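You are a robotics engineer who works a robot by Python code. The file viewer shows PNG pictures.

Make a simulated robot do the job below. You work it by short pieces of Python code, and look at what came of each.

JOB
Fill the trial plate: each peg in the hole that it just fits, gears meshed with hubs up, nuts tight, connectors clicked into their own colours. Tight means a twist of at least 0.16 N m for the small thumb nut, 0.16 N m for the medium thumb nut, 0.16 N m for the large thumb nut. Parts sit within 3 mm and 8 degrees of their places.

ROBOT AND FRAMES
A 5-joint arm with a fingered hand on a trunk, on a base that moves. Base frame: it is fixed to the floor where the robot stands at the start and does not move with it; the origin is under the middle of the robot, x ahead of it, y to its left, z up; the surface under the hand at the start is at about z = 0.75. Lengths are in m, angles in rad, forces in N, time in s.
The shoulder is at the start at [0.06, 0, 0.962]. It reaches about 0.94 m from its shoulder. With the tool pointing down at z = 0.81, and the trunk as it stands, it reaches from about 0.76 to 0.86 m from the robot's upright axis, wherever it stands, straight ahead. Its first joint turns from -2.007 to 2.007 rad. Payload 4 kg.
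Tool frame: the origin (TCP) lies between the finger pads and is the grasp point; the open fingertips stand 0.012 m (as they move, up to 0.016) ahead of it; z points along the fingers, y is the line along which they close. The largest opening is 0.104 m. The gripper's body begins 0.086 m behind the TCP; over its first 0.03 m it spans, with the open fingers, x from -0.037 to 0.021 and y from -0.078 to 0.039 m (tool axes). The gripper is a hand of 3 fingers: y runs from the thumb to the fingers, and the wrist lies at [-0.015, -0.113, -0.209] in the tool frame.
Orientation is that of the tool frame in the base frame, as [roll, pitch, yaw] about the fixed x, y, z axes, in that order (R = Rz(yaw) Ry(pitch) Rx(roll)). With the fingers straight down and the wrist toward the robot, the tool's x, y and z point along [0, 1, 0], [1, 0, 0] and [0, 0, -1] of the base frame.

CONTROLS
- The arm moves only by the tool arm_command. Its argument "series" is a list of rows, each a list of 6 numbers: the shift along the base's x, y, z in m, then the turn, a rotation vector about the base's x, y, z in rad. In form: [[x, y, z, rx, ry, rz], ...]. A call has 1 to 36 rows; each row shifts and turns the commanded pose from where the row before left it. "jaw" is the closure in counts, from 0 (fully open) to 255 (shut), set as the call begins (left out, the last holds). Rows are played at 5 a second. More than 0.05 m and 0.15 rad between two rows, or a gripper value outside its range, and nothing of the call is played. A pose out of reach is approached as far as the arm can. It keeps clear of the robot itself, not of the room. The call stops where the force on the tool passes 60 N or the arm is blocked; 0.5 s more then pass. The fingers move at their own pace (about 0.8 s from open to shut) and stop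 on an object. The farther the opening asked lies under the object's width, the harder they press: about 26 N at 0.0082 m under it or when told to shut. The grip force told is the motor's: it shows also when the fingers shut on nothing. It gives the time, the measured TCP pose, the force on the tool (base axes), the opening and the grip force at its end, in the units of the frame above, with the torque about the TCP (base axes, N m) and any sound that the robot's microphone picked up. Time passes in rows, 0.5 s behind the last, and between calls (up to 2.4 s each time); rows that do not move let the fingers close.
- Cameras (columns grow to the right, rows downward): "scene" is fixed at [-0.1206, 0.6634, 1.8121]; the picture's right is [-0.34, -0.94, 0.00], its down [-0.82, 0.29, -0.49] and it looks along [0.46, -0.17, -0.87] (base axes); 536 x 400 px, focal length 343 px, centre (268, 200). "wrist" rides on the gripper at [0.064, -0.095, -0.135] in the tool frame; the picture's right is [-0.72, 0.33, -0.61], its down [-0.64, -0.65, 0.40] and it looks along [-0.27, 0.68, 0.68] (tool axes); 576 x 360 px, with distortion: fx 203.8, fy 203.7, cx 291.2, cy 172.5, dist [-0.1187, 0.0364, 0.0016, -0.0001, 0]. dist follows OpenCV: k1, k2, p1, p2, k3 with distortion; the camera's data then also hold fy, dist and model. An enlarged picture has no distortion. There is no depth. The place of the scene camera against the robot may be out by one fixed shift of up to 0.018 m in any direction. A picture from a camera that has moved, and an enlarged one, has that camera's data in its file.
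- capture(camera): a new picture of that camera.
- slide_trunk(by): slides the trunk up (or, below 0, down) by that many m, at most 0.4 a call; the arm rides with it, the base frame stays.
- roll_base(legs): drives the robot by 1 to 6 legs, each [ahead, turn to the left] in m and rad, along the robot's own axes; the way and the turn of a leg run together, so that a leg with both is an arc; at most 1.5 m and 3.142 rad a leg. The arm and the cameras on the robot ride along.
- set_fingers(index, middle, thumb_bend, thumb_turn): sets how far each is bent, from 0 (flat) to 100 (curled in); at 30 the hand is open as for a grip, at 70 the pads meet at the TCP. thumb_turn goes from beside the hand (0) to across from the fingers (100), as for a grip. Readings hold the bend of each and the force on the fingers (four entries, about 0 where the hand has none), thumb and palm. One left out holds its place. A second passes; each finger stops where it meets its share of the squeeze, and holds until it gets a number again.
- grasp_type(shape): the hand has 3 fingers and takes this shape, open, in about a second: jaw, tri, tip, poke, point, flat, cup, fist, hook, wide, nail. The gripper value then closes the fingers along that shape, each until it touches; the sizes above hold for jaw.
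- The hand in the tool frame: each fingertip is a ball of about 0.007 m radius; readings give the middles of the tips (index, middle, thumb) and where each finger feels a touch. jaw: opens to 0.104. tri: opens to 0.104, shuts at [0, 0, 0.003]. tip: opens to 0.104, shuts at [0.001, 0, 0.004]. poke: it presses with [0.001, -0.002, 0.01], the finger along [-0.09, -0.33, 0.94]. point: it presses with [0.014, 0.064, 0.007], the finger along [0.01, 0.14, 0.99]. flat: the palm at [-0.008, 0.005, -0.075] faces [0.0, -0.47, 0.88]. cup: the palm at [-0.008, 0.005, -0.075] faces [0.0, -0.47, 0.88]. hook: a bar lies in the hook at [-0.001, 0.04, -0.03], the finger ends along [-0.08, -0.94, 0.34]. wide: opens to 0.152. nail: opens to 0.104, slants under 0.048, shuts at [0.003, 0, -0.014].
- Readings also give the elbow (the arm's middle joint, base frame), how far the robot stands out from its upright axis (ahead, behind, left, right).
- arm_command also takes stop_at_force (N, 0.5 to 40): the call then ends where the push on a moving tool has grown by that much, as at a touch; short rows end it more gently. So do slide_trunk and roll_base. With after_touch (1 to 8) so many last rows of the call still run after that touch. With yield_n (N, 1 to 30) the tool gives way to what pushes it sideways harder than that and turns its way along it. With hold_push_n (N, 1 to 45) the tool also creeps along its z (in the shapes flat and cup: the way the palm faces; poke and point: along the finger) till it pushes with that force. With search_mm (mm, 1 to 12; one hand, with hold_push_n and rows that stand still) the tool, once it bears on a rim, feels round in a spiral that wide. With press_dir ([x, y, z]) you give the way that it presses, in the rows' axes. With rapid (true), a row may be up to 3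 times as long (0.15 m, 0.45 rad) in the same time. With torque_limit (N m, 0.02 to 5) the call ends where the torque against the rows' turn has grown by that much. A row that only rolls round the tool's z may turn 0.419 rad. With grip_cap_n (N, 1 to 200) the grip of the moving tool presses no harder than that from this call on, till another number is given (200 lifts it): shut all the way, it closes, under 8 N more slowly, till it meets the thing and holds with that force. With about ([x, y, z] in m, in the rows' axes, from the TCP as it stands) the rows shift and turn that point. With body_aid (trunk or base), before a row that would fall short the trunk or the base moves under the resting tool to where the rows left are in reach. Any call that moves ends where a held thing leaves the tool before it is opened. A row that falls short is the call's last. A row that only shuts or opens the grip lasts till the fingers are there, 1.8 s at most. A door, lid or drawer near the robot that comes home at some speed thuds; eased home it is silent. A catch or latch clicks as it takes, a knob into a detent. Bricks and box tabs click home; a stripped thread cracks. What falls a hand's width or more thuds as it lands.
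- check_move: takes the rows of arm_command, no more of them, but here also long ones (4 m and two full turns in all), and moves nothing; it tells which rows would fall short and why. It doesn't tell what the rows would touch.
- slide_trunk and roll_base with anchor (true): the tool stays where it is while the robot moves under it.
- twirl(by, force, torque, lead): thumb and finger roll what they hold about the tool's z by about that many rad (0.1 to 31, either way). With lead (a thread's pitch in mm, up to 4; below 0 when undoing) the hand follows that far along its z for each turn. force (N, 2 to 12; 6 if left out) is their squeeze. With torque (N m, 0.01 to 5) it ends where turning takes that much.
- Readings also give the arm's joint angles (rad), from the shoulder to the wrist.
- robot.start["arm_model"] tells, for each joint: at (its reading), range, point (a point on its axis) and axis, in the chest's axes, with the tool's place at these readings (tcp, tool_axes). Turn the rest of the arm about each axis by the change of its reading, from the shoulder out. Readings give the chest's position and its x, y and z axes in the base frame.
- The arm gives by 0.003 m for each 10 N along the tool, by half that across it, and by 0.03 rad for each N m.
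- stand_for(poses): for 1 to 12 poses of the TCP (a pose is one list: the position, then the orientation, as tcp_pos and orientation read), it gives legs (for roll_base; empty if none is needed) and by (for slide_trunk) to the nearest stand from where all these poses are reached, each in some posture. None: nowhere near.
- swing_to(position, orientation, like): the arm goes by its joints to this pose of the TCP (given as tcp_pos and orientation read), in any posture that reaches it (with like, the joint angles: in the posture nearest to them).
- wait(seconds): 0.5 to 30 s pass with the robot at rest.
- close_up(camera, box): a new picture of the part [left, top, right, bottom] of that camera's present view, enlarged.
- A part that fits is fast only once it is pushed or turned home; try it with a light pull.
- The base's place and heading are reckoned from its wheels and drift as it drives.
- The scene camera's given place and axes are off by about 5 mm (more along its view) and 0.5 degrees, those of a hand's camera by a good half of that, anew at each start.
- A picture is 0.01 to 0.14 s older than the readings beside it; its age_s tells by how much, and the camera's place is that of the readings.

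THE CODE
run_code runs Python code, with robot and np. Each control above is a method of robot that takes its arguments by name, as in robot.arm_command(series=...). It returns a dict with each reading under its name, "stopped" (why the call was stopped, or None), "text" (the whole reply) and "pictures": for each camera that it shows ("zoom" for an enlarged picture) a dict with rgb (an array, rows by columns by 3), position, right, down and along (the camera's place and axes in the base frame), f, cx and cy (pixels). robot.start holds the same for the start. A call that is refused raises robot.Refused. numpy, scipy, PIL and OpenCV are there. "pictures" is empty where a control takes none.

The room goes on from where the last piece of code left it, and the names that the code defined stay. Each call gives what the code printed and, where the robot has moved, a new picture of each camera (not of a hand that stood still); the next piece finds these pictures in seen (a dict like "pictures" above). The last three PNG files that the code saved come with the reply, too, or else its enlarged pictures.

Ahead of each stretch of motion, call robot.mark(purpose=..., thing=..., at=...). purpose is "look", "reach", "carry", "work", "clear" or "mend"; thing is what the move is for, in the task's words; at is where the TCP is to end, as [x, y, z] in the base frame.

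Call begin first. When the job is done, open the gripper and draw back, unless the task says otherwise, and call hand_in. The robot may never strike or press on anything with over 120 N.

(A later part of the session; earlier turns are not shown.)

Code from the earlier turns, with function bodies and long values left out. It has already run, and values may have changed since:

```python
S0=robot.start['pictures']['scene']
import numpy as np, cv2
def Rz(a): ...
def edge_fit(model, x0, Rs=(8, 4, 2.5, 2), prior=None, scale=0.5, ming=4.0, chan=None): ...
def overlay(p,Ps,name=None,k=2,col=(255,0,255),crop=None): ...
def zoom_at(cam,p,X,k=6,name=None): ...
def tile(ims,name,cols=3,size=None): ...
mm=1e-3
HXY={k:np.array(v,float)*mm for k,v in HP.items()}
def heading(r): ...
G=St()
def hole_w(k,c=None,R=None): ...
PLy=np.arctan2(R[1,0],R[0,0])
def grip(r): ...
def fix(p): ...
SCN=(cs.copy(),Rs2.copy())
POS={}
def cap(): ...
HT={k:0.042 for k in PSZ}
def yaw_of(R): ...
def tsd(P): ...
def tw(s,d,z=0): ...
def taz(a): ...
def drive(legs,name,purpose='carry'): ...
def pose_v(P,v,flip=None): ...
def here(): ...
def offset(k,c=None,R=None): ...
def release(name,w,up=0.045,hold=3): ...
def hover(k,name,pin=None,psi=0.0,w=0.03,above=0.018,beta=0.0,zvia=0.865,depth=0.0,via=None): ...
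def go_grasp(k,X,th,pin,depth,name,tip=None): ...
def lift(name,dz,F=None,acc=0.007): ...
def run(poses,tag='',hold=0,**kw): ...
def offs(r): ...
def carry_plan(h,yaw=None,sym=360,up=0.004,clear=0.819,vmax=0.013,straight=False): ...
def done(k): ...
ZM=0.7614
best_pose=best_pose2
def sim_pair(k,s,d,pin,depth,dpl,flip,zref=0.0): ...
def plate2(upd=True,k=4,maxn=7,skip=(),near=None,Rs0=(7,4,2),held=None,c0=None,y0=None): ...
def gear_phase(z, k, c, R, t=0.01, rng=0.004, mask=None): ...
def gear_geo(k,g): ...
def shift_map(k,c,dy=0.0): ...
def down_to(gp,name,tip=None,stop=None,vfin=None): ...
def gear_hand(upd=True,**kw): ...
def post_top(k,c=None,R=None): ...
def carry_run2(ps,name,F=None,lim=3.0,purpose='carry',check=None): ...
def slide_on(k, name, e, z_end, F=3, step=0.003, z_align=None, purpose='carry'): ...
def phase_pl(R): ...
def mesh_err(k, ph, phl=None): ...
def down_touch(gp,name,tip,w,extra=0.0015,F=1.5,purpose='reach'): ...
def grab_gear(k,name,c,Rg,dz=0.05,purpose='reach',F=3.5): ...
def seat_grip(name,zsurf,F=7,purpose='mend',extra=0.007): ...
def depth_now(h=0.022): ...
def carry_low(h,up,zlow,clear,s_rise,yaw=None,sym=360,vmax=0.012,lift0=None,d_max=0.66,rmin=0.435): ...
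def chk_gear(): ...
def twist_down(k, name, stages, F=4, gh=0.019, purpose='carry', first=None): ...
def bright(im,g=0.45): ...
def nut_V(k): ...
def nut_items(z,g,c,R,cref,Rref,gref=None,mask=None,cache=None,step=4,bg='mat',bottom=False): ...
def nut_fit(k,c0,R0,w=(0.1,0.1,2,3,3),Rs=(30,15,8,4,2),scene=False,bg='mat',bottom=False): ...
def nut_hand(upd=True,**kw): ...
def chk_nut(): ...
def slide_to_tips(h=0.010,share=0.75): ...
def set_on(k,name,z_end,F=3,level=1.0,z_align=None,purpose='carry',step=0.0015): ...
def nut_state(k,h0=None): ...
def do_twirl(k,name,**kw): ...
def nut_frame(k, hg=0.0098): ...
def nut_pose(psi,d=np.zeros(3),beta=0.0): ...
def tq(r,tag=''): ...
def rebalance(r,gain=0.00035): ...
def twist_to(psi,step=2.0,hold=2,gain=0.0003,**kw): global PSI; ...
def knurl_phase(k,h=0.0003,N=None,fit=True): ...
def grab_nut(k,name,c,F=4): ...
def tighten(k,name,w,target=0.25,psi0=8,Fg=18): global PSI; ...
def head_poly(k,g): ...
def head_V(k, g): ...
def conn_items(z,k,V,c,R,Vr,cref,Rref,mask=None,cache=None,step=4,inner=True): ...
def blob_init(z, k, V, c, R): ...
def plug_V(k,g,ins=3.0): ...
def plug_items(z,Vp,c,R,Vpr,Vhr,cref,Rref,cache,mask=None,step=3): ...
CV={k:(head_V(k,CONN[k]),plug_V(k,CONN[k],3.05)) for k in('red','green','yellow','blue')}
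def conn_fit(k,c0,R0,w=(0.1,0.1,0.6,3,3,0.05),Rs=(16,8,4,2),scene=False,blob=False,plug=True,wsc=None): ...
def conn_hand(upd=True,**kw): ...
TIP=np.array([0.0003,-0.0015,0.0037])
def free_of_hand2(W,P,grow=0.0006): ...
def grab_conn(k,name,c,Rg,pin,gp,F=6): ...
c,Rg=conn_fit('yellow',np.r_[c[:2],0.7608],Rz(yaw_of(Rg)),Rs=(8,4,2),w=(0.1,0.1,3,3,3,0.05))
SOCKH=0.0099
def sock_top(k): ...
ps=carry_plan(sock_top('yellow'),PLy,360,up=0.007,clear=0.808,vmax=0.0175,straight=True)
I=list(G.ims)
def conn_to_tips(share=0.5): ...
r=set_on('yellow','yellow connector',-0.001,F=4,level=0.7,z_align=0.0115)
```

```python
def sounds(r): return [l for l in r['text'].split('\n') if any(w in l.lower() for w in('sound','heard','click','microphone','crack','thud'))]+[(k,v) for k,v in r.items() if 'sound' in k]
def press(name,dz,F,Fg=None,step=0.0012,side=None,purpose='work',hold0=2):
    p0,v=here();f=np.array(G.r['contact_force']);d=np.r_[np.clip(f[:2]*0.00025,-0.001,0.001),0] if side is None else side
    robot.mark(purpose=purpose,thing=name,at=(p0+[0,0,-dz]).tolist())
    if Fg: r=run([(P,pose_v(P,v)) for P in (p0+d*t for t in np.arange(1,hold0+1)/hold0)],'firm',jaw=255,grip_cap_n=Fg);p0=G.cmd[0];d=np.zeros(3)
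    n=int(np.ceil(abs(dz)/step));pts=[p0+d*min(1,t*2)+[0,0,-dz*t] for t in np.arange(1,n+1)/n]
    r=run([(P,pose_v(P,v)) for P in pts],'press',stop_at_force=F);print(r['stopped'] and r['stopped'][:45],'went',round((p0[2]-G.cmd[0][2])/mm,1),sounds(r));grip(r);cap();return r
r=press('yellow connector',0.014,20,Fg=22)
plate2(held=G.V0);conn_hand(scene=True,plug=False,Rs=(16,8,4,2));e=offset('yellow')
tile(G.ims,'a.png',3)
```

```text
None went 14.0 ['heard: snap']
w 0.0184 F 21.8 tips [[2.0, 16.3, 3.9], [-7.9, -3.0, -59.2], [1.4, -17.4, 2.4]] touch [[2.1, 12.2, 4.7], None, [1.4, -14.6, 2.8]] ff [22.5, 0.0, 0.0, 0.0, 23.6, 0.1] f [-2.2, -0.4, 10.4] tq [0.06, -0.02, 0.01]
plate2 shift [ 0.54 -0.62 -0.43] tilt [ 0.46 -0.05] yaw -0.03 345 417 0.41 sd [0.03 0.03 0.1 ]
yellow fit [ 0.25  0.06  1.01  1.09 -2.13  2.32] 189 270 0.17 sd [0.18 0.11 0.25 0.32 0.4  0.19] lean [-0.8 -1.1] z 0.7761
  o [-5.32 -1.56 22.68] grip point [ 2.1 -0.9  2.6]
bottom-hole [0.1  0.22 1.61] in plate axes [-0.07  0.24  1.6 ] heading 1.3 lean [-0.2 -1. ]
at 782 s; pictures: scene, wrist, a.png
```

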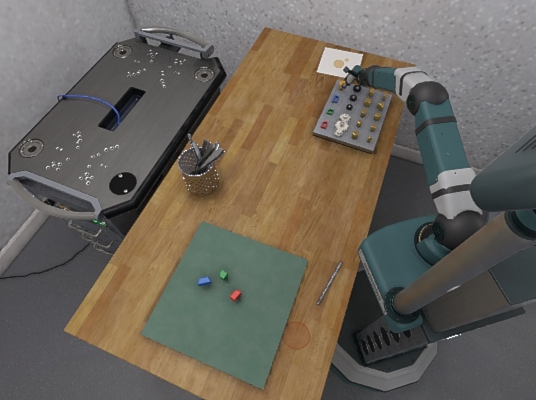

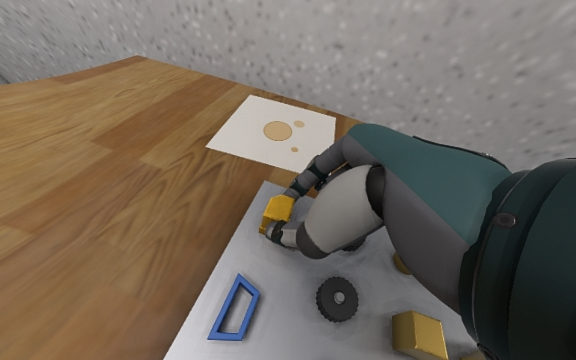

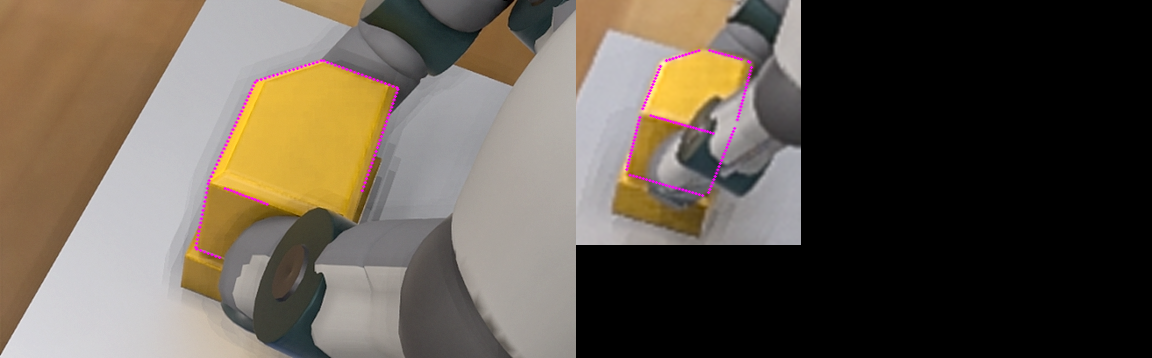

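```python
z0=G.r['tcp_pos'][2]
r=press('yellow connector',0.005,7);print((G.r['tcp_pos'][2]-z0)/mm)
plate2(held=G.V0);conn_hand(scene=True,plug=False,Rs=(6,3,2));e=offset('yellow');I=list(G.ims)
def pull_test(name,Fpull=4.5,comp=0.0006):
    p0,v=here();f=G.r['contact_force'][2];dz=max(0,f)*comp+0.009
    robot.mark(purpose='work',thing=name,at=(p0+[0,0,dz]).tolist());n=int(np.ceil(dz/0.0015))
    r=run([(P,pose_v(P,v)) for P in (p0+[0,0,dz*t] for t in np.arange(1,n+1)/n)],'pull',stop_at_force=max(0,f)+Fpull)
    print('pull:',r['stopped'] and r['stopped'][:45],'went',round((G.cmd[0][2]-p0[2])/mm,1),sounds(r));grip(r);cap();return r
print(G.r['contact_force'])
```

```text
None went 5.0 []
w 0.0184 F 21.6 tips [[2.0, 16.3, 3.9], [-7.9, -3.0, -59.2], [1.4, -17.4, 2.4]] touch [[2.1, 11.4, 3.8], None, [0.7, -13.7, 2.8]] ff [22.7, 0.0, 0.0, 0.0, 24.7, 0.1] f [-3.5, -1.0, 16.4] tq [0.1, 0.07, 0.06]
-2.0000000000000018
plate2 shift [0.14 0.35 0.11] tilt [ 0.45 -0.12] yaw 0.04 346 413 0.39 sd [0.03 0.03 0.09]
yellow fit [-0.4   0.36  0.82 -0.35  0.97  0.77] 189 273 0.14 sd [0.18 0.11 0.25 0.33 0.4  0.19] lean [-0.  -0.7] z 0.7758
  o [-5.18 -2.25 21.8 ] grip point [ 2.5 -1.4  1.8]
bottom-hole [-0.4   0.42  0.64] in plate axes [-0.58  0.07  0.63] heading 2.1 lean [ 0.2 -0.2]
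[-3.5, -1.0, 16.4]
at 784 s; pictures: scene, wrist, 1434_zoom.png, 1435_zoom.png, 1436_zoom.png
```

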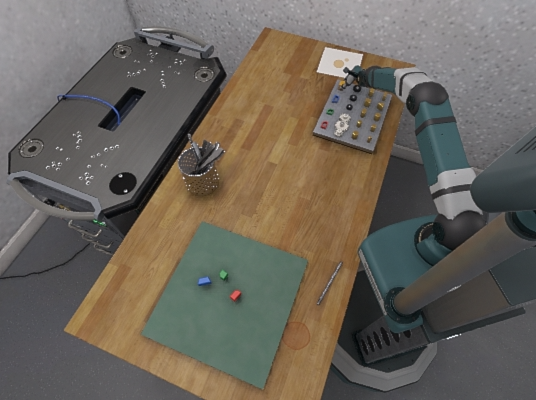

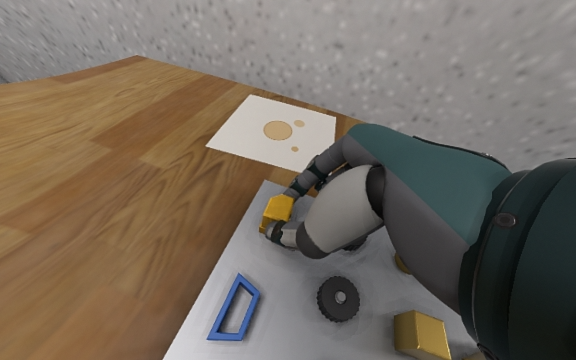

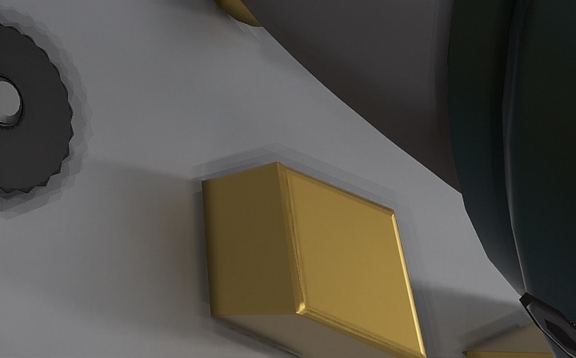

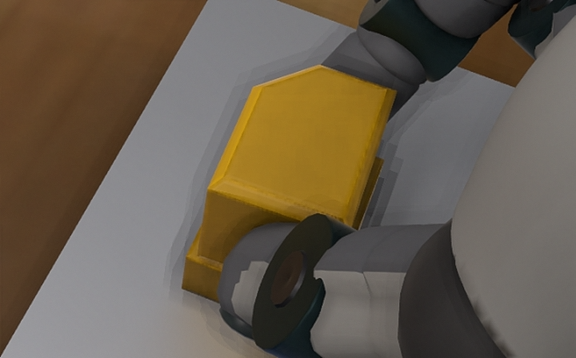

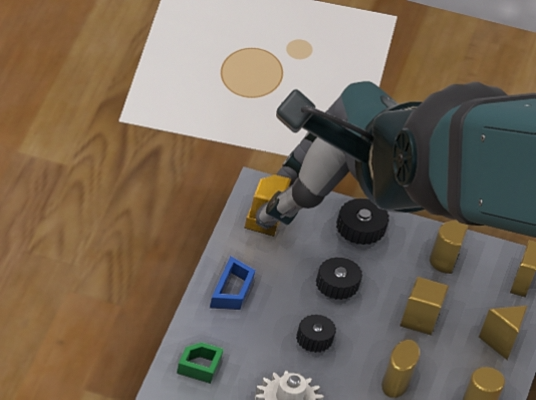

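```python
def pull_test(name,Fpull=4.0,comp=0.00052):
    p0,v=here();f=G.r['contact_force'][2];dz=max(0,f-1)*comp
    robot.mark(purpose='work',thing=name,at=(p0+[0,0,dz+0.004]).tolist());n=max(1,int(np.ceil(dz/0.003)))
    r=run([(P,pose_v(P,v)) for P in (p0+[0,0,dz*t] for t in np.arange(1,n+1)/n)],'ease');f=r['contact_force'][2];print('eased',round(dz/mm,1),r['contact_force'])
    p1=G.cmd[0];dz=max(0.001,(f+Fpull)*0.0007);n=int(np.ceil(dz/0.001))
    r=run([(P,pose_v(P,v)) for P in (p1+[0,0,dz*t] for t in np.arange(1,n+1)/n)],'pull',stop_at_force=max(1,f+Fpull+1))
    print('pull:',r['stopped'] and r['stopped'][:45],'went',round((G.cmd[0][2]-p1[2])/mm,1),sounds(r));grip(r);cap();return r
r=pull_test('yellow connector')
plate2(held=G.V0);conn_hand(scene=True,plug=False,Rs=(10,6,3,2));e=offset('yellow');tile(G.ims,'a.png',2)
```

```text
eased 8.0 [-0.5, -0.8, 5.2]
pull: None went 6.4 []
w 0.0173 F 21.5 tips [[2.0, 16.3, 3.9], [-7.9, -3.0, -59.2], [1.4, -17.4, 2.4]] touch [[2.1, 12.9, 3.9], None, [1.3, -12.8, 3.2]] ff [20.9, 0.0, 0.0, 0.0, 20.4, 0.0] f [1.1, 0.5, -2.4] tq [-0.02, -0.01, 0.01]
plate2 shift [-0.3  -0.01  0.34] tilt [0.53 0.07] yaw -0.1 345 418 0.39 sd [0.03 0.03 0.09]
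yellow fit [ 0.63 -0.24 -1.56  0.03 -0.61 -0.1 ] 194 269 0.13 sd [0.16 0.11 0.23 0.36 0.41 0.19] lean [ 0.1 -0.8] z 0.7753
  o [-5.6  -1.48 23.36] grip point [ 1.9 -0.8  3.3]
bottom-hole [-0.21  0.39  0.42] in plate axes [-0.42  0.16  0.42] heading 2.0 lean [ 0.2 -0.2]
at 786 s; pictures: scene, wrist, a.png
```

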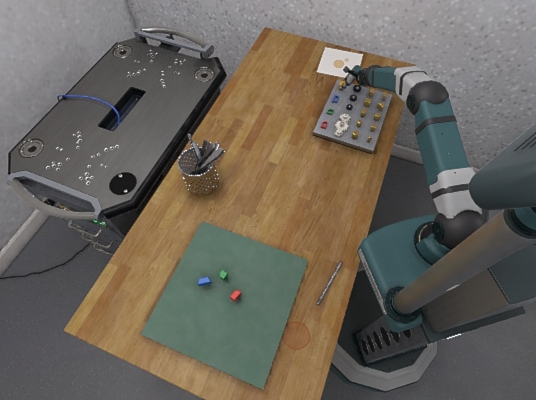

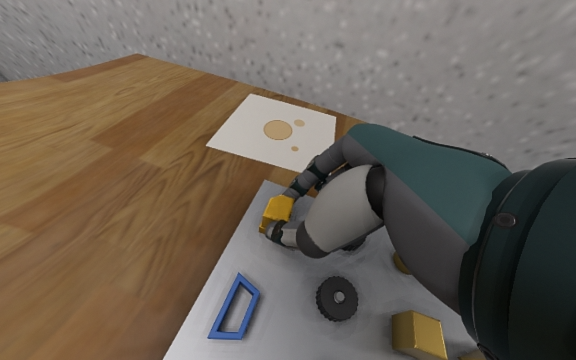

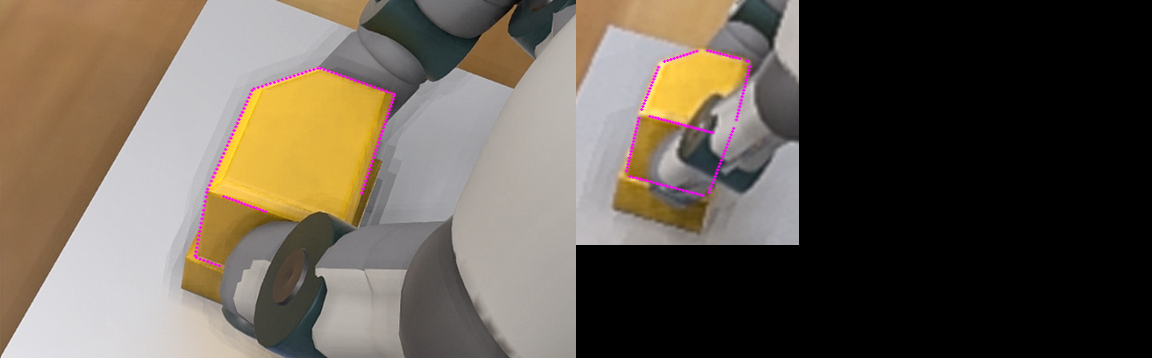

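```python
release('yellow connector',0.036,up=0.05,hold=3);done('yellow');cap()
plate2();c,Rg=conn_fit('yellow',hole_w('yellow'),Rz(PLy),plug=False,scene=True,w=(1,1,0.05,1,1,0.05));print(((c-hole_w('yellow'))@G.pl[1]/mm).round(2));I=list(G.ims)
s0,d0=tsd(G.sh)[0];hd=np.radians(taz(heading(G.r)));dd=0.072
sim_pair('green',s0-np.sin(hd)*dd,d0+np.cos(hd)*dd,270,0.0085,d0+np.cos(hd)*dd,False)
drive([[dd,0.0]],'green connector','reach')
hover('green','green connector',pin=270,w=0.034,above=0.02,zvia=0.85,via=tw(0.05,0.62,0.85))
c,Rg=conn_fit('green',np.r_[POS['green'][0],ZM+(G.T-G.cmd[0])[2]*0.4],Rz(POS['green'][1]),Rs=(30,16,8,4,2),w=(0.1,0.1,1.5,3,3,0.05));print((c[:2]-POS['green'][0])/mm,(G.T-G.cmd[0])/mm)
tile(I+G.ims,'a.png',3)
```

```text
plate2 shift [0.74 0.05 0.56] tilt [ 0.02 -0.05] yaw 0.06 595 764 0.36 sd [0.03 0.03 0.09]
yellow fit [-1.12  1.21  2.08  3.01 -1.04  2.23] 149 236 0.36 sd [0.16 0.09 0.32 0.48 0.49 0.29] lean [-1. -3.] z 0.7769
[-2.06  1.24  2.11]
green (np.float64(0.028382431096299614), np.float64(0.15678266815090425)) pin 270 a1 29.3 psi -38.6 wrist 0.430 -> a2 -51.4 [0.035 0.157] wrist 0.431
legs [[0.072, 0.0]] axis s -0.07 -0.02 d 0.08 0.12 end [-0.019  0.12 ] heading -51.9
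 hand [[0.66, 0.58], [0.69, 0.6]]
drove None t 1.4 landed off [-1.  -0.2] -0.06 [0.0694, 0.0926, -0.038] [0.0663, 0.0912, 1.0418]
psi -38.5 a 29.1 J1 81.1 wrist 0.424 27
green fit [-1.49  2.1  -0.3   0.04  0.06  0.24] 59 61 0.14 sd [0.2  0.32 0.56 0.31 0.31 0.38] lean [ 0.1 -0. ] z 0.7603
[-1.5113  2.1181] [-1.6549  1.9392 -2.0507]
at 796 s; pictures: scene, wrist, a.png
```

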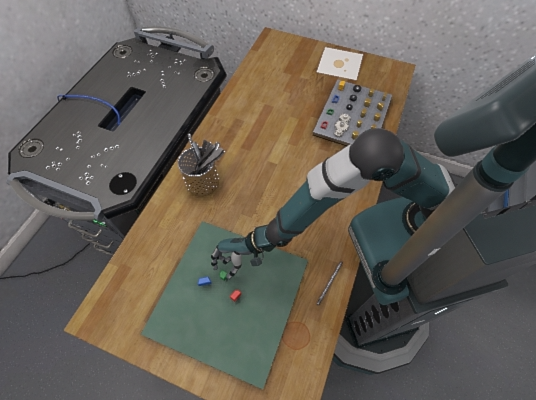

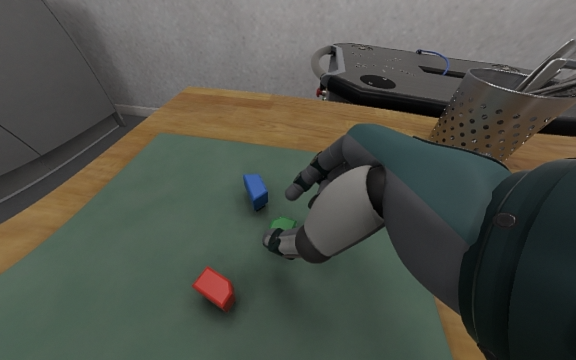

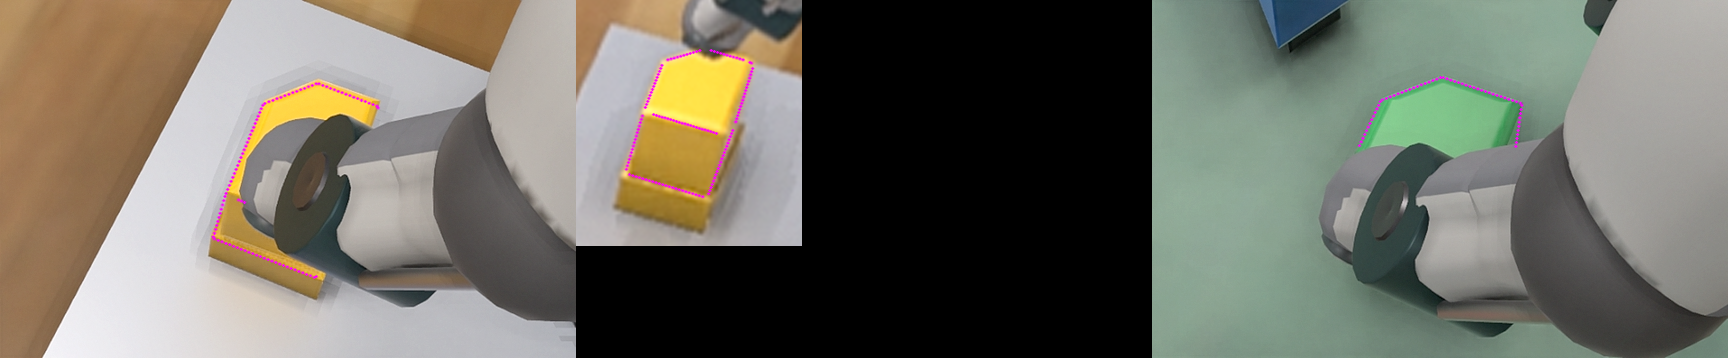

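```python
def seat_conn(k):
    cs,Rs=SCN;z=zoom_at('scene',S0,cs+Rs@np.r_[HXY[k],0.02]);V=CV[k][0];ca={}
    ps=lambda x:(cs+Rs@np.r_[HXY[k]+x[:2]*mm,x[2]*mm],Rs@Rz(np.radians(x[3])))
    def mod(x,ref):
        L=conn_items(z,k,V,*ps(x),V,*ps(ref),cache=ca.setdefault(ref.tobytes(),{}),step=1.2);h=((L[0][1]-ps(x)[0])@Rs)[:,2] 
        key=ref.tobytes()+b'h'
        if key not in ca: ca[key]=h>0.014
        return [(L[0][0],L[0][1][ca[key]],L[0][2][ca[key]],1)]+L[1:]
    x,inf=edge_fit(mod,np.zeros(4),Rs=(5,3,2),prior=lambda y:y*[4,4,0.05,0.5],ming=2);print(k,'seat x,y,foot,heading',x.round(2),inf['inl'],inf['of'])
    return overlay(z,[q[1][::2] for q in mod(x,x)],k=4,crop=70)
I=[seat_conn('yellow')]
grab_conn('green','green connector',c,Rg,270,(0,-0.003,0.0212));I+=G.ims
lift('green connector',0.045,F=10);print(offs(G.r));conn_hand();I+=G.ims
T,R,e0=best_pose(hole_w('green')+[0,0,0.012],PLy,360)
tile(I,'a.png',3)
```

```text
yellow seat x,y,foot,heading [-0.02  0.22  0.12  2.22] 83 90
move [  2.1  -2.1 -27.9] psi -38.2
w 0.0162 F 6.1 tips [[0.1, 15.3, 4.7], [-7.8, -3.9, -56.9], [0.2, -18.1, 2.6]] touch [[-0.5, 10.3, 4.8], None, [-0.6, -12.8, 3.0]] ff [5.8, 0.0, 0.1, 0.1, 5.8, 0.0] f [0.11, -0.15, 0.28] tq [0.02, 0.03, -0.01]
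green fit [ 0.71  0.24 -0.   -0.25  1.    0.87] 150 160 0.23 sd [0.07 0.12 0.19 0.18 0.15 0.17] lean [1.  0.3] z 0.7623
  o [-10.02  -1.1   22.44] grip point [ 0.1 -0.7  3.5]
w 0.0162 F 9.6 tips [[0.1, 15.3, 4.7], [-8.6, -1.7, -59.2], [0.3, -17.2, 2.7]] touch [[-0.2, 9.9, 4.2], None, [0.4, -12.3, 2.8]] ff [10.4, 0.1, 0.1, 0.1, 10.5, 0.0] f [0.6, 0.5, -0.3] tq [0.01, 0.02, 0.04]
[[-0.3, -5.4, -0.5], [0.1, 4.9, 0.1]]
green fit [ 0.22  0.1  -0.09 -0.36 -0.46 -0.16] 128 155 0.18 sd [0.08 0.14 0.22 0.24 0.19 0.22] lean [0.4 1. ] z 0.8046
  o [-10.28  -0.82  22.35] grip point [-0.  -0.5  3.6]
heading error 1.0 -> 0.5, tilt 0.5
at 800 s; pictures: scene, wrist, a.png
```

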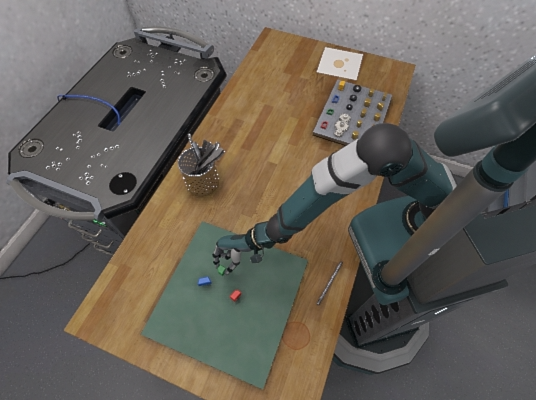

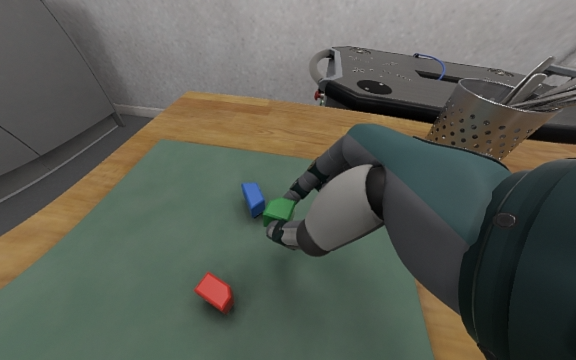

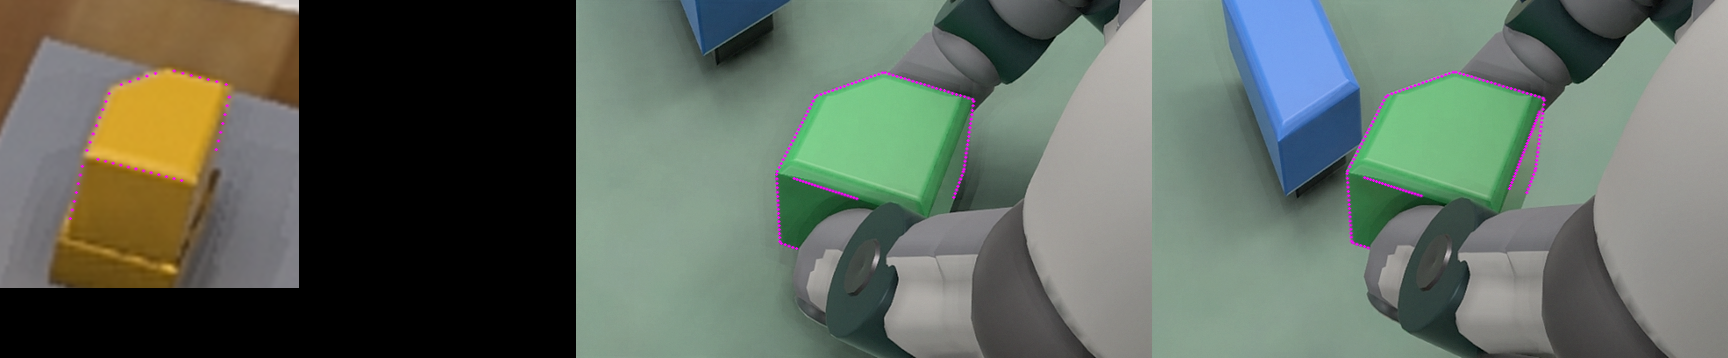

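```python
G.ims2=[];ps=carry_plan(sock_top('green'),PLy,360,up=0.007,clear=0.806,vmax=0.0175,straight=True)
print(np.array([tsd(P)[0] for P,_ in ps[::10]]).round(2).tolist())
carry_run2(ps,'green connector')
plate2(held=G.V0);I=list(G.ims);conn_hand(scene=True);conn_to_tips();e=offset('green')
tile(I[:4]+G.ims,'a.png',3)
```

```text
heading error 1.0 -> 0.5, tilt 0.5
[[-0.29, 0.66], [-0.14, 0.64], [0.03, 0.62], [0.2, 0.6], [0.37, 0.57]]
50 rows
[[-0.7, -4.6, 0.1], [-0.5, 4.9, 0.1]] 10.3 9.7
[[-0.7, -4.5, 0.3], [-0.3, 4.9, 0.3]] 10.4 9.5
plate2 shift [1.11 0.33 0.35] tilt [ 0.23 -0.14] yaw -0.02 294 347 0.23 sd [0.03 0.03 0.09]
green fit [-0.57  0.31  0.83  0.05  0.82  0.74] 250 338 0.29 sd [0.18 0.07 0.23 0.18 0.3  0.24] lean [ 1.  -0.5] z 0.7917
  o [-10.03  -1.68  21.5 ] grip point [ 0.4 -1.1  2.8]
slid -0.2
bottom-hole [-1.77 -0.05 16.3 ] in plate axes [-1.34 -1.11 16.3 ] heading 1.1 lean [1.1 0.6]
at 811 s; pictures: scene, wrist, a.png
```

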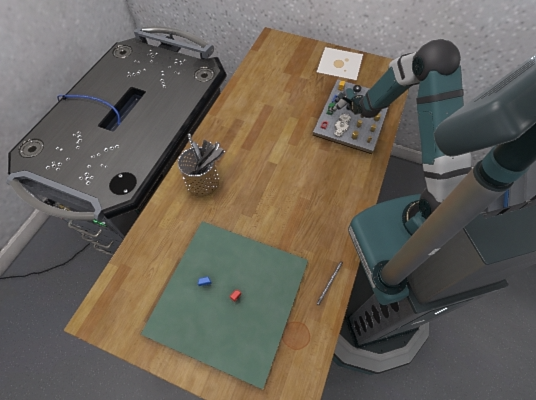

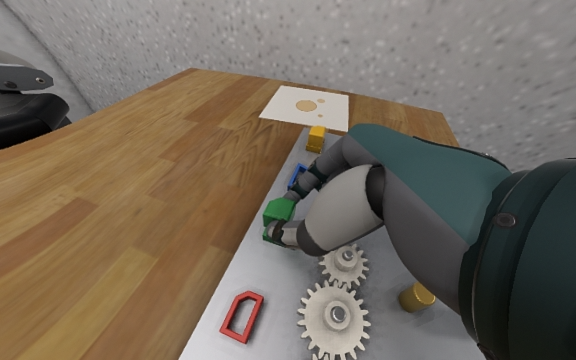

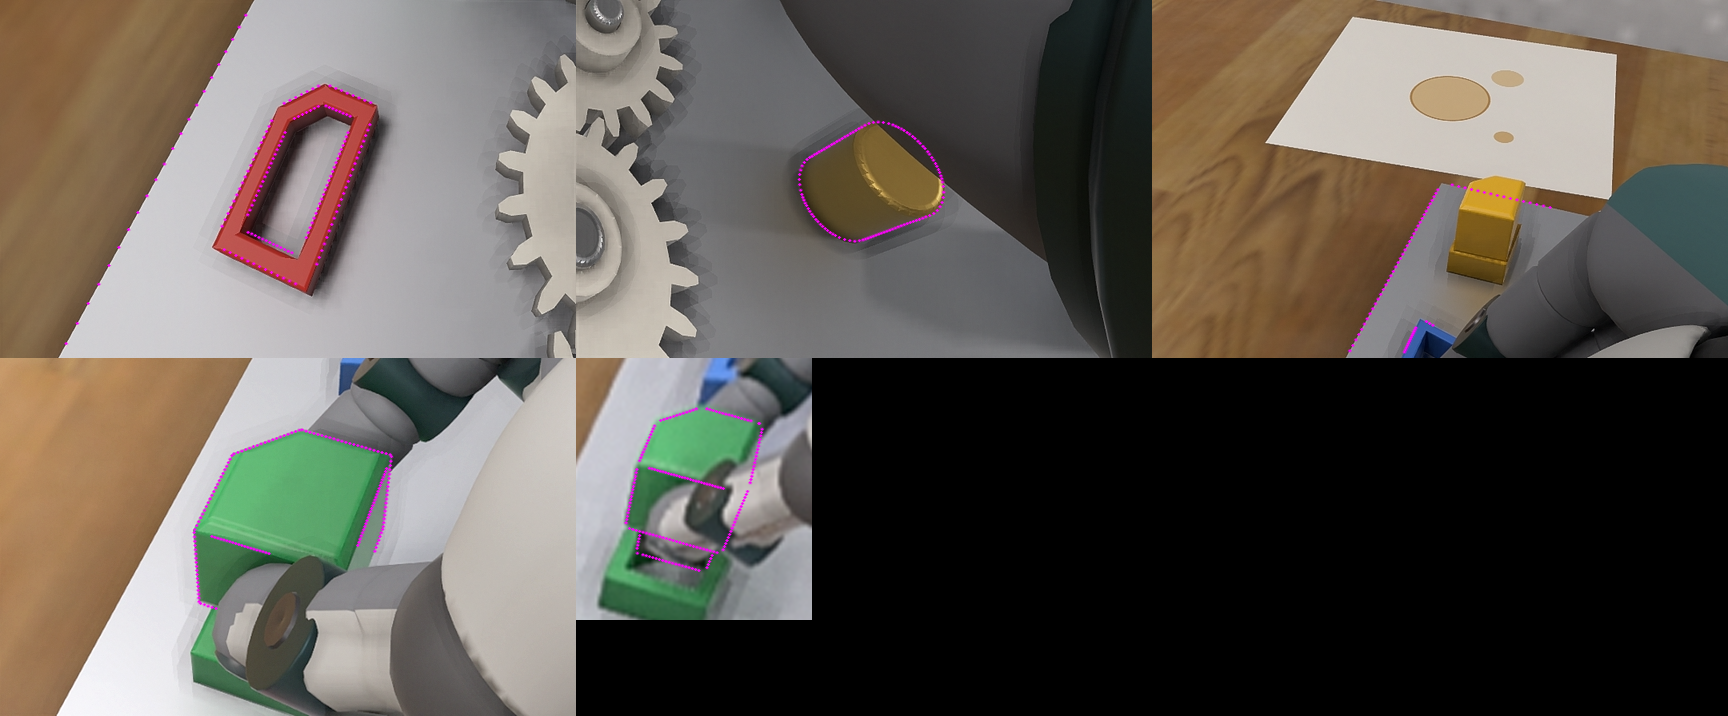

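```python
def plug_in(k,name,level=0.5):
    r=set_on(k,name,0.002,F=4,level=level,z_align=0.0115)
    plate2(held=G.V0);conn_hand(scene=True,plug=False,Rs=(10,6,3,2));e=offset(k);I=list(G.ims)
    if e[2]>0.0085 or np.linalg.norm(e[:2])>0.0015: print('not entered');tile(I,'a.png',2);return False
    r=press(name,e[2]+0.013,15-max(0,r['contact_force'][2]),Fg=22,step=0.0015)
    plate2(held=G.V0);conn_hand(scene=True,plug=False,Rs=(16,8,4,2));e=offset(k);tile(I+G.ims,'a.png',2);return True
plug_in('green','green connector')
```

```text
stopped in row 8: the force on the tool changed by as much a foot height 8.5
w 0.0163 F 9.8 tips [[0.6, 14.0, 3.8], [-8.6, -1.7, -59.2], [0.3, -17.2, 2.7]] touch [[-0.4, 10.5, 3.5], None, [-0.5, -12.2, 3.4]] ff [10.1, 0.0, 0.0, 0.0, 11.2, 0.0] f [-0.9, 1.2, 0.3] tq [0.0, 0.04, -0.03]
[]
plate2 shift [-0.31 -0.41  0.79] tilt [ 0.16 -0.27] yaw -0.01 359 412 0.17 sd [0.02 0.03 0.09]
green fit [-0.13  0.09 -0.26 -0.8   1.77 -0.01] 236 304 0.2 sd [0.17 0.07 0.22 0.17 0.29 0.23] lean [2.3 0.5] z 0.7847
  o [-10.61  -2.24  21.15] grip point [ 0.4 -1.3  2.8]
bottom-hole [-0.61  0.27  8.76] in plate axes [-0.62 -0.14  8.76] heading 1.1 lean [1.5 2.1]
not entered
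at 813 s; pictures: scene, wrist, a.png
```

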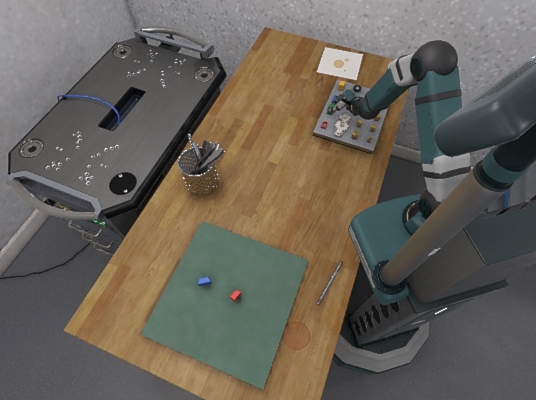

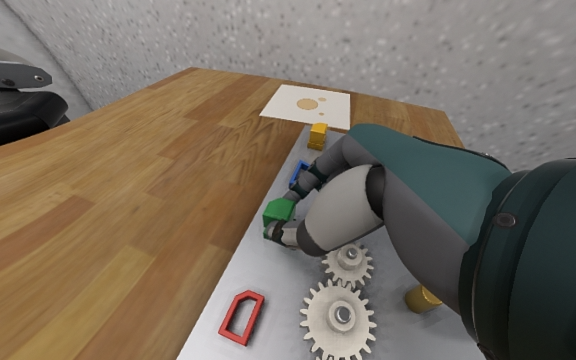

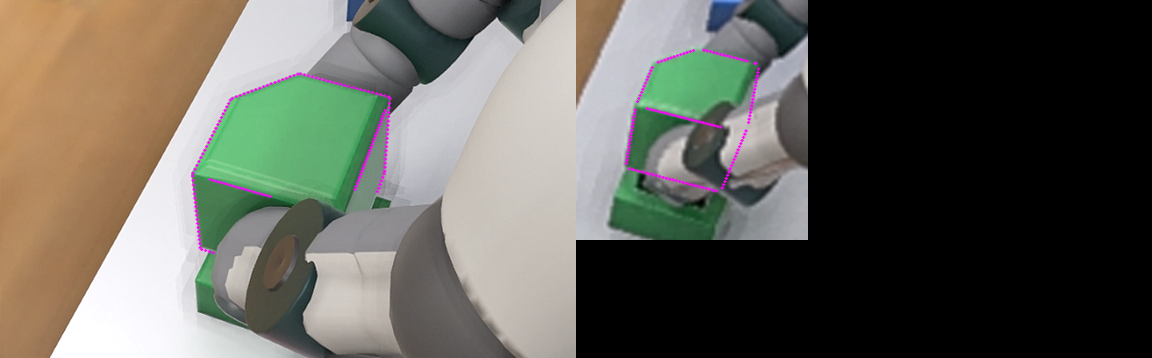

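```python
import inspect
cap()
plate2(held=G.V0);conn_hand(scene=True,plug=False,Rs=(10,6,3,2));e=offset('green');tile(G.ims,'a.png',2)
print(G.r['contact_force'],G.r['opening'] if 'opening' in G.r else G.r.keys())
```

```text
plate2 shift [-0.    0.    0.79] tilt [ 0.16 -0.27] yaw 0.0 361 412 0.17 sd [0.02 0.03 0.09]
green fit [-0.03  0.01  0.03  0.    0.03  0.02] 236 304 0.19 sd [0.17 0.07 0.22 0.17 0.29 0.23] lean [2.3 0.5] z 0.7848
  o [-10.6   -2.27  21.11] grip point [ 0.4 -1.4  2.8]
bottom-hole [-0.64  0.28  8.79] in plate axes [-0.65 -0.15  8.79] heading 1.2 lean [1.6 2.1]
[-0.9, 1.2, 0.3] dict_keys(['stopped', 'text', 'time', 'tcp_pos', 'orientation', 'contact_force', 'ft_torque', 'gripper_width', 'grasp_force', 'shape', 'bend', 'finger forces', 'fingertips', 'touch', 'joint angles', 'elbow', "joints allow a turn about the tool's z of", 'trunk travel left (down, up)', 'robot x, y, heading', 'stands out', 'chest position', 'chest axes', 'stopped in row 8', 'pictures'])
at 813 s; pictures: a.png
```

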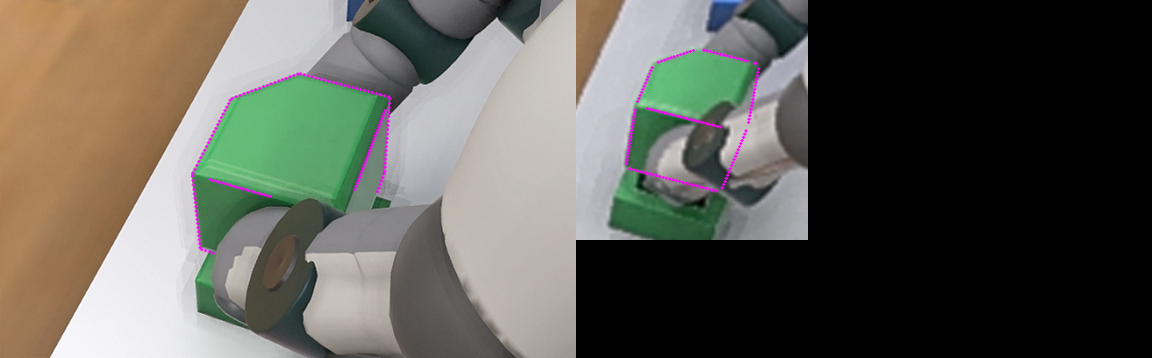

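```python
k='green';name='green connector'
r=set_on(k,name,0.001,F=5,level=0.7,z_align=0.0086)
plate2(held=G.V0);conn_hand(scene=True,plug=False,Rs=(10,6,3,2));e=offset(k);tile(G.ims,'a.png',2)
print(G.r['contact_force'],G.r['ft_torque'],G.r['finger forces'])
```

```text
stopped in row 7: the force on the tool changed by as much a foot height 7.1
w 0.0143 F 10.1 tips [[-0.1, 15.4, 3.5], [-8.6, -1.7, -59.2], [1.3, -16.8, 2.9]] touch [[0.0, 9.9, 3.6], None, [0.3, -12.1, 3.2]] ff [8.7, 0.0, 0.1, 0.0, 11.1, 0.0] f [-3.5, 0.9, 2.7] tq [-0.01, 0.02, 0.02]
[]
plate2 shift [ 0.29  0.34 -0.  ] tilt [ 0.29 -0.19] yaw 0.01 354 393 0.16 sd [0.03 0.03 0.09]
green fit [ 0.51 -0.02 -0.02 -0.36  2.68 -0.32] 251 336 0.27 sd [0.18 0.07 0.22 0.17 0.29 0.24] lean [3.4 0.5] z 0.7824
  o [-10.88  -2.5   20.86] grip point [ 0.7 -0.9  2.9]
bottom-hole [-0.28  0.2   7.07] in plate axes [-0.35  0.01  7.07] heading 0.6 lean [2.3 2.9]
[-3.5, 0.9, 2.7] [-0.01, 0.02, 0.02] [8.7, 0.0, 0.1, 0.0, 11.1, 0.0]
at 815 s; pictures: scene, wrist, a.png
```

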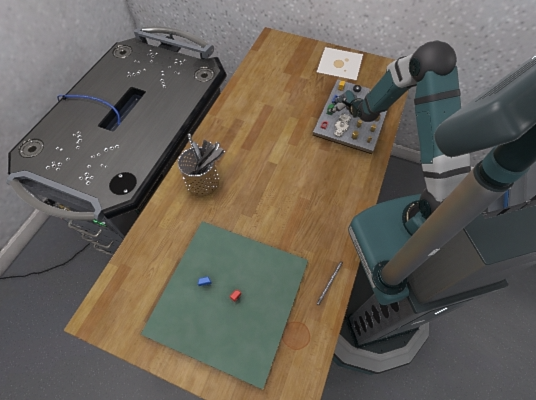

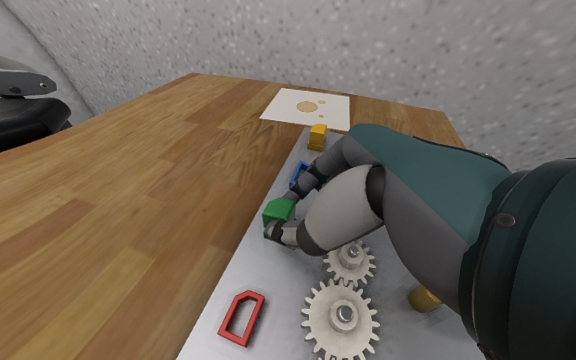

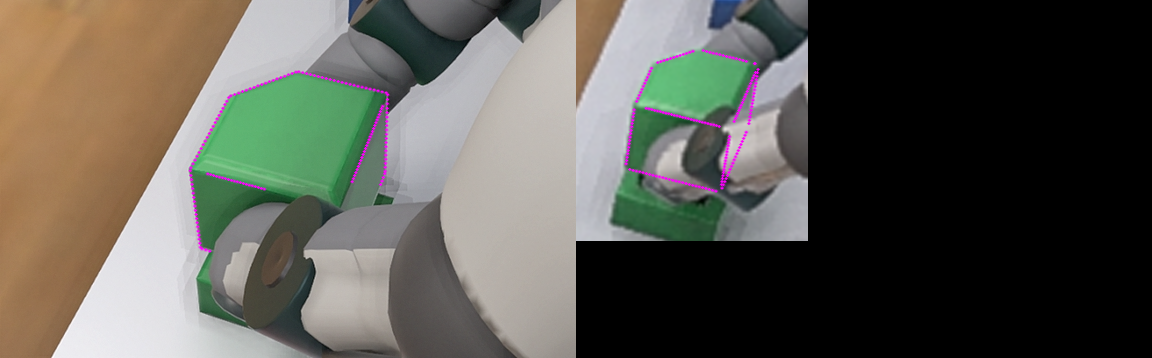

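```python
r=press(name,0.020,13,Fg=22,step=0.0015,side=np.array([-0.0015,0.0002,0]))
plate2(held=G.V0);conn_hand(scene=True,plug=False,Rs=(16,8,4,2));e=offset(k);tile(G.ims,'a.png',2)
print(r['text'])
```

```text
stopped in row 12: the force on the tool chan went 7.5 ['heard: snap']
w 0.014 F 22.0 tips [[3.1, 13.8, 3.7], [-8.6, -1.7, -59.2], [2.0, -16.2, 3.6]] touch [[2.0, 10.7, 3.7], None, [2.4, -11.6, 2.8]] ff [21.9, 0.1, 0.0, 0.0, 24.5, 0.0] f [-3.9, -0.8, 4.2] tq [0.01, 0.03, -0.02]
plate2 shift [-2.05  0.07 -0.21] tilt [ 0.23 -0.14] yaw 0.01 441 489 0.18 sd [0.03 0.02 0.08]
green fit [ 0.51  0.69  1.74  0.81 -2.28  1.82] 218 302 0.21 sd [0.2  0.07 0.23 0.19 0.34 0.25] lean [ 0.7 -0.3] z 0.7756
  o [-8.59 -2.08 20.51] grip point [ 2.4 -0.9  2.2]
bottom-hole [-0.76  0.2   0.56] in plate axes [-0.71 -0.33  0.56] heading 2.4 lean [0.7 0.5]
time: 818.7
tcp_pos: [0.7274, 0.1011, 0.7986]
orientation: [3.094, -0.679, 0.886]
contact_force: [-3.9, -0.8, 4.2]
ft_torque: [0.01, 0.03, -0.02]
gripper_width: 0.014
grasp_force: 22.0
shape: tip
bend: [64.0, 100.0, 63.0, 100.0]
finger forces: [21.9, 0.1, 0.0, 0.0, 24.5, 0.0]
fingertips: [[0.0031, 0.0138, 0.0037], [-0.0086, -0.0017, -0.0592], [0.002, -0.0162, 0.0036]]
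touch: [[0.002, 0.0107, 0.0037], -, [0.0024, -0.0116, 0.0028]]
joint angles: [0.003, 0.749, 0.0, 2.04, 0.0, -0.574, 0.899]
elbow: [0.385, 0.0752, 1.2642]
joints allow a turn about the tool's z of: [0.0, 0.0]
trunk travel left (down, up): [-0.555, 0.435]
robot x, y, heading: [0.0694, 0.0926, -0.038]
stands out: [0.686, 0.286, 0.326, 0.326]
chest position: [0.0659, 0.0912, 1.0417]
chest axes: [[0.9993, -0.0376, 0.0006], [0.0376, 0.9993, 0.0], [-0.0006, 0.0001, 1.0]]
heard: snap
stopped in row 12: the force on the tool changed by as much as was asked; the commanded pose now lies on the row's line, as far along as the tool got
at 819 s; pictures: scene, wrist, a.png
```

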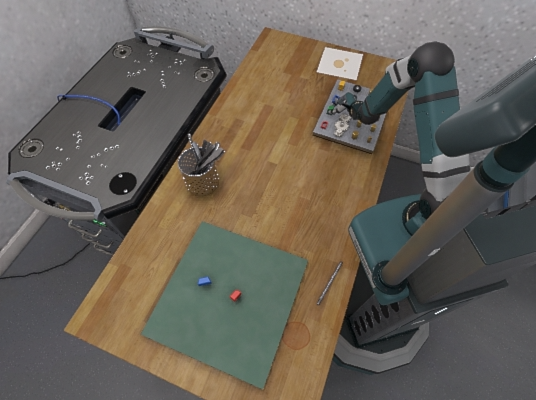

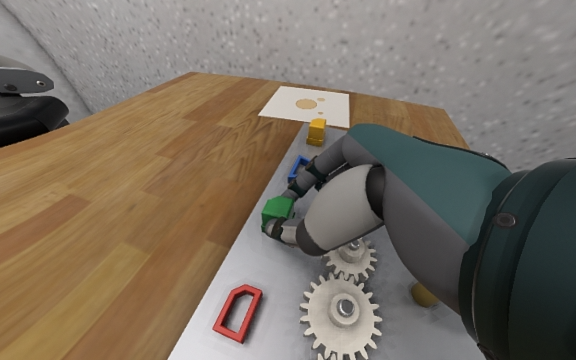

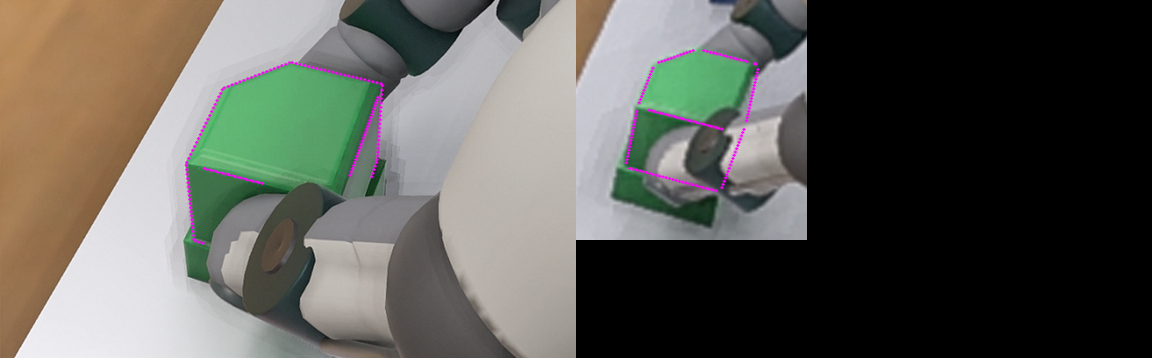

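```python
r=pull_test(name)
plate2(held=G.V0);conn_hand(scene=True,plug=False,Rs=(16,8,4,2));e=offset(k);tile(G.ims,'a.png',2)
print(r['contact_force'])
```

```text
eased 1.7 [-3.1, -0.7, 1.1]
pull: stopped in row 4: the force on the tool chang went 0.0 []
w 0.0138 F 21.6 tips [[2.0, 13.9, 4.0], [-8.6, -1.7, -59.2], [0.4, -15.7, 2.3]] touch [[1.7, 11.5, 3.9], None, [1.4, -11.7, 3.2]] ff [21.8, 0.0, 0.0, 0.0, 22.8, 0.0] f [-2.4, 0.0, -1.2] tq [0.04, 0.02, -0.01]
plate2 shift [ 0.86 -0.82 -0.47] tilt [ 0.24 -0.2 ] yaw -0.08 435 483 0.17 sd [0.03 0.02 0.08]
green fit [ 0.31 -0.25 -1.08 -0.57 -0.36 -0.03] 219 307 0.23 sd [0.19 0.07 0.22 0.17 0.31 0.22] lean [0.6 0.2] z 0.7752
  o [-9.32 -1.49 21.34] grip point [ 1.7 -0.5  3. ]
bottom-hole [-0.15  0.04  0.35] in plate axes [-0.14 -0.06  0.35] heading 2.3 lean [0.3 0.9]
[-2.4, 0.0, -1.2]
at 821 s; pictures: scene, wrist, a.png
```

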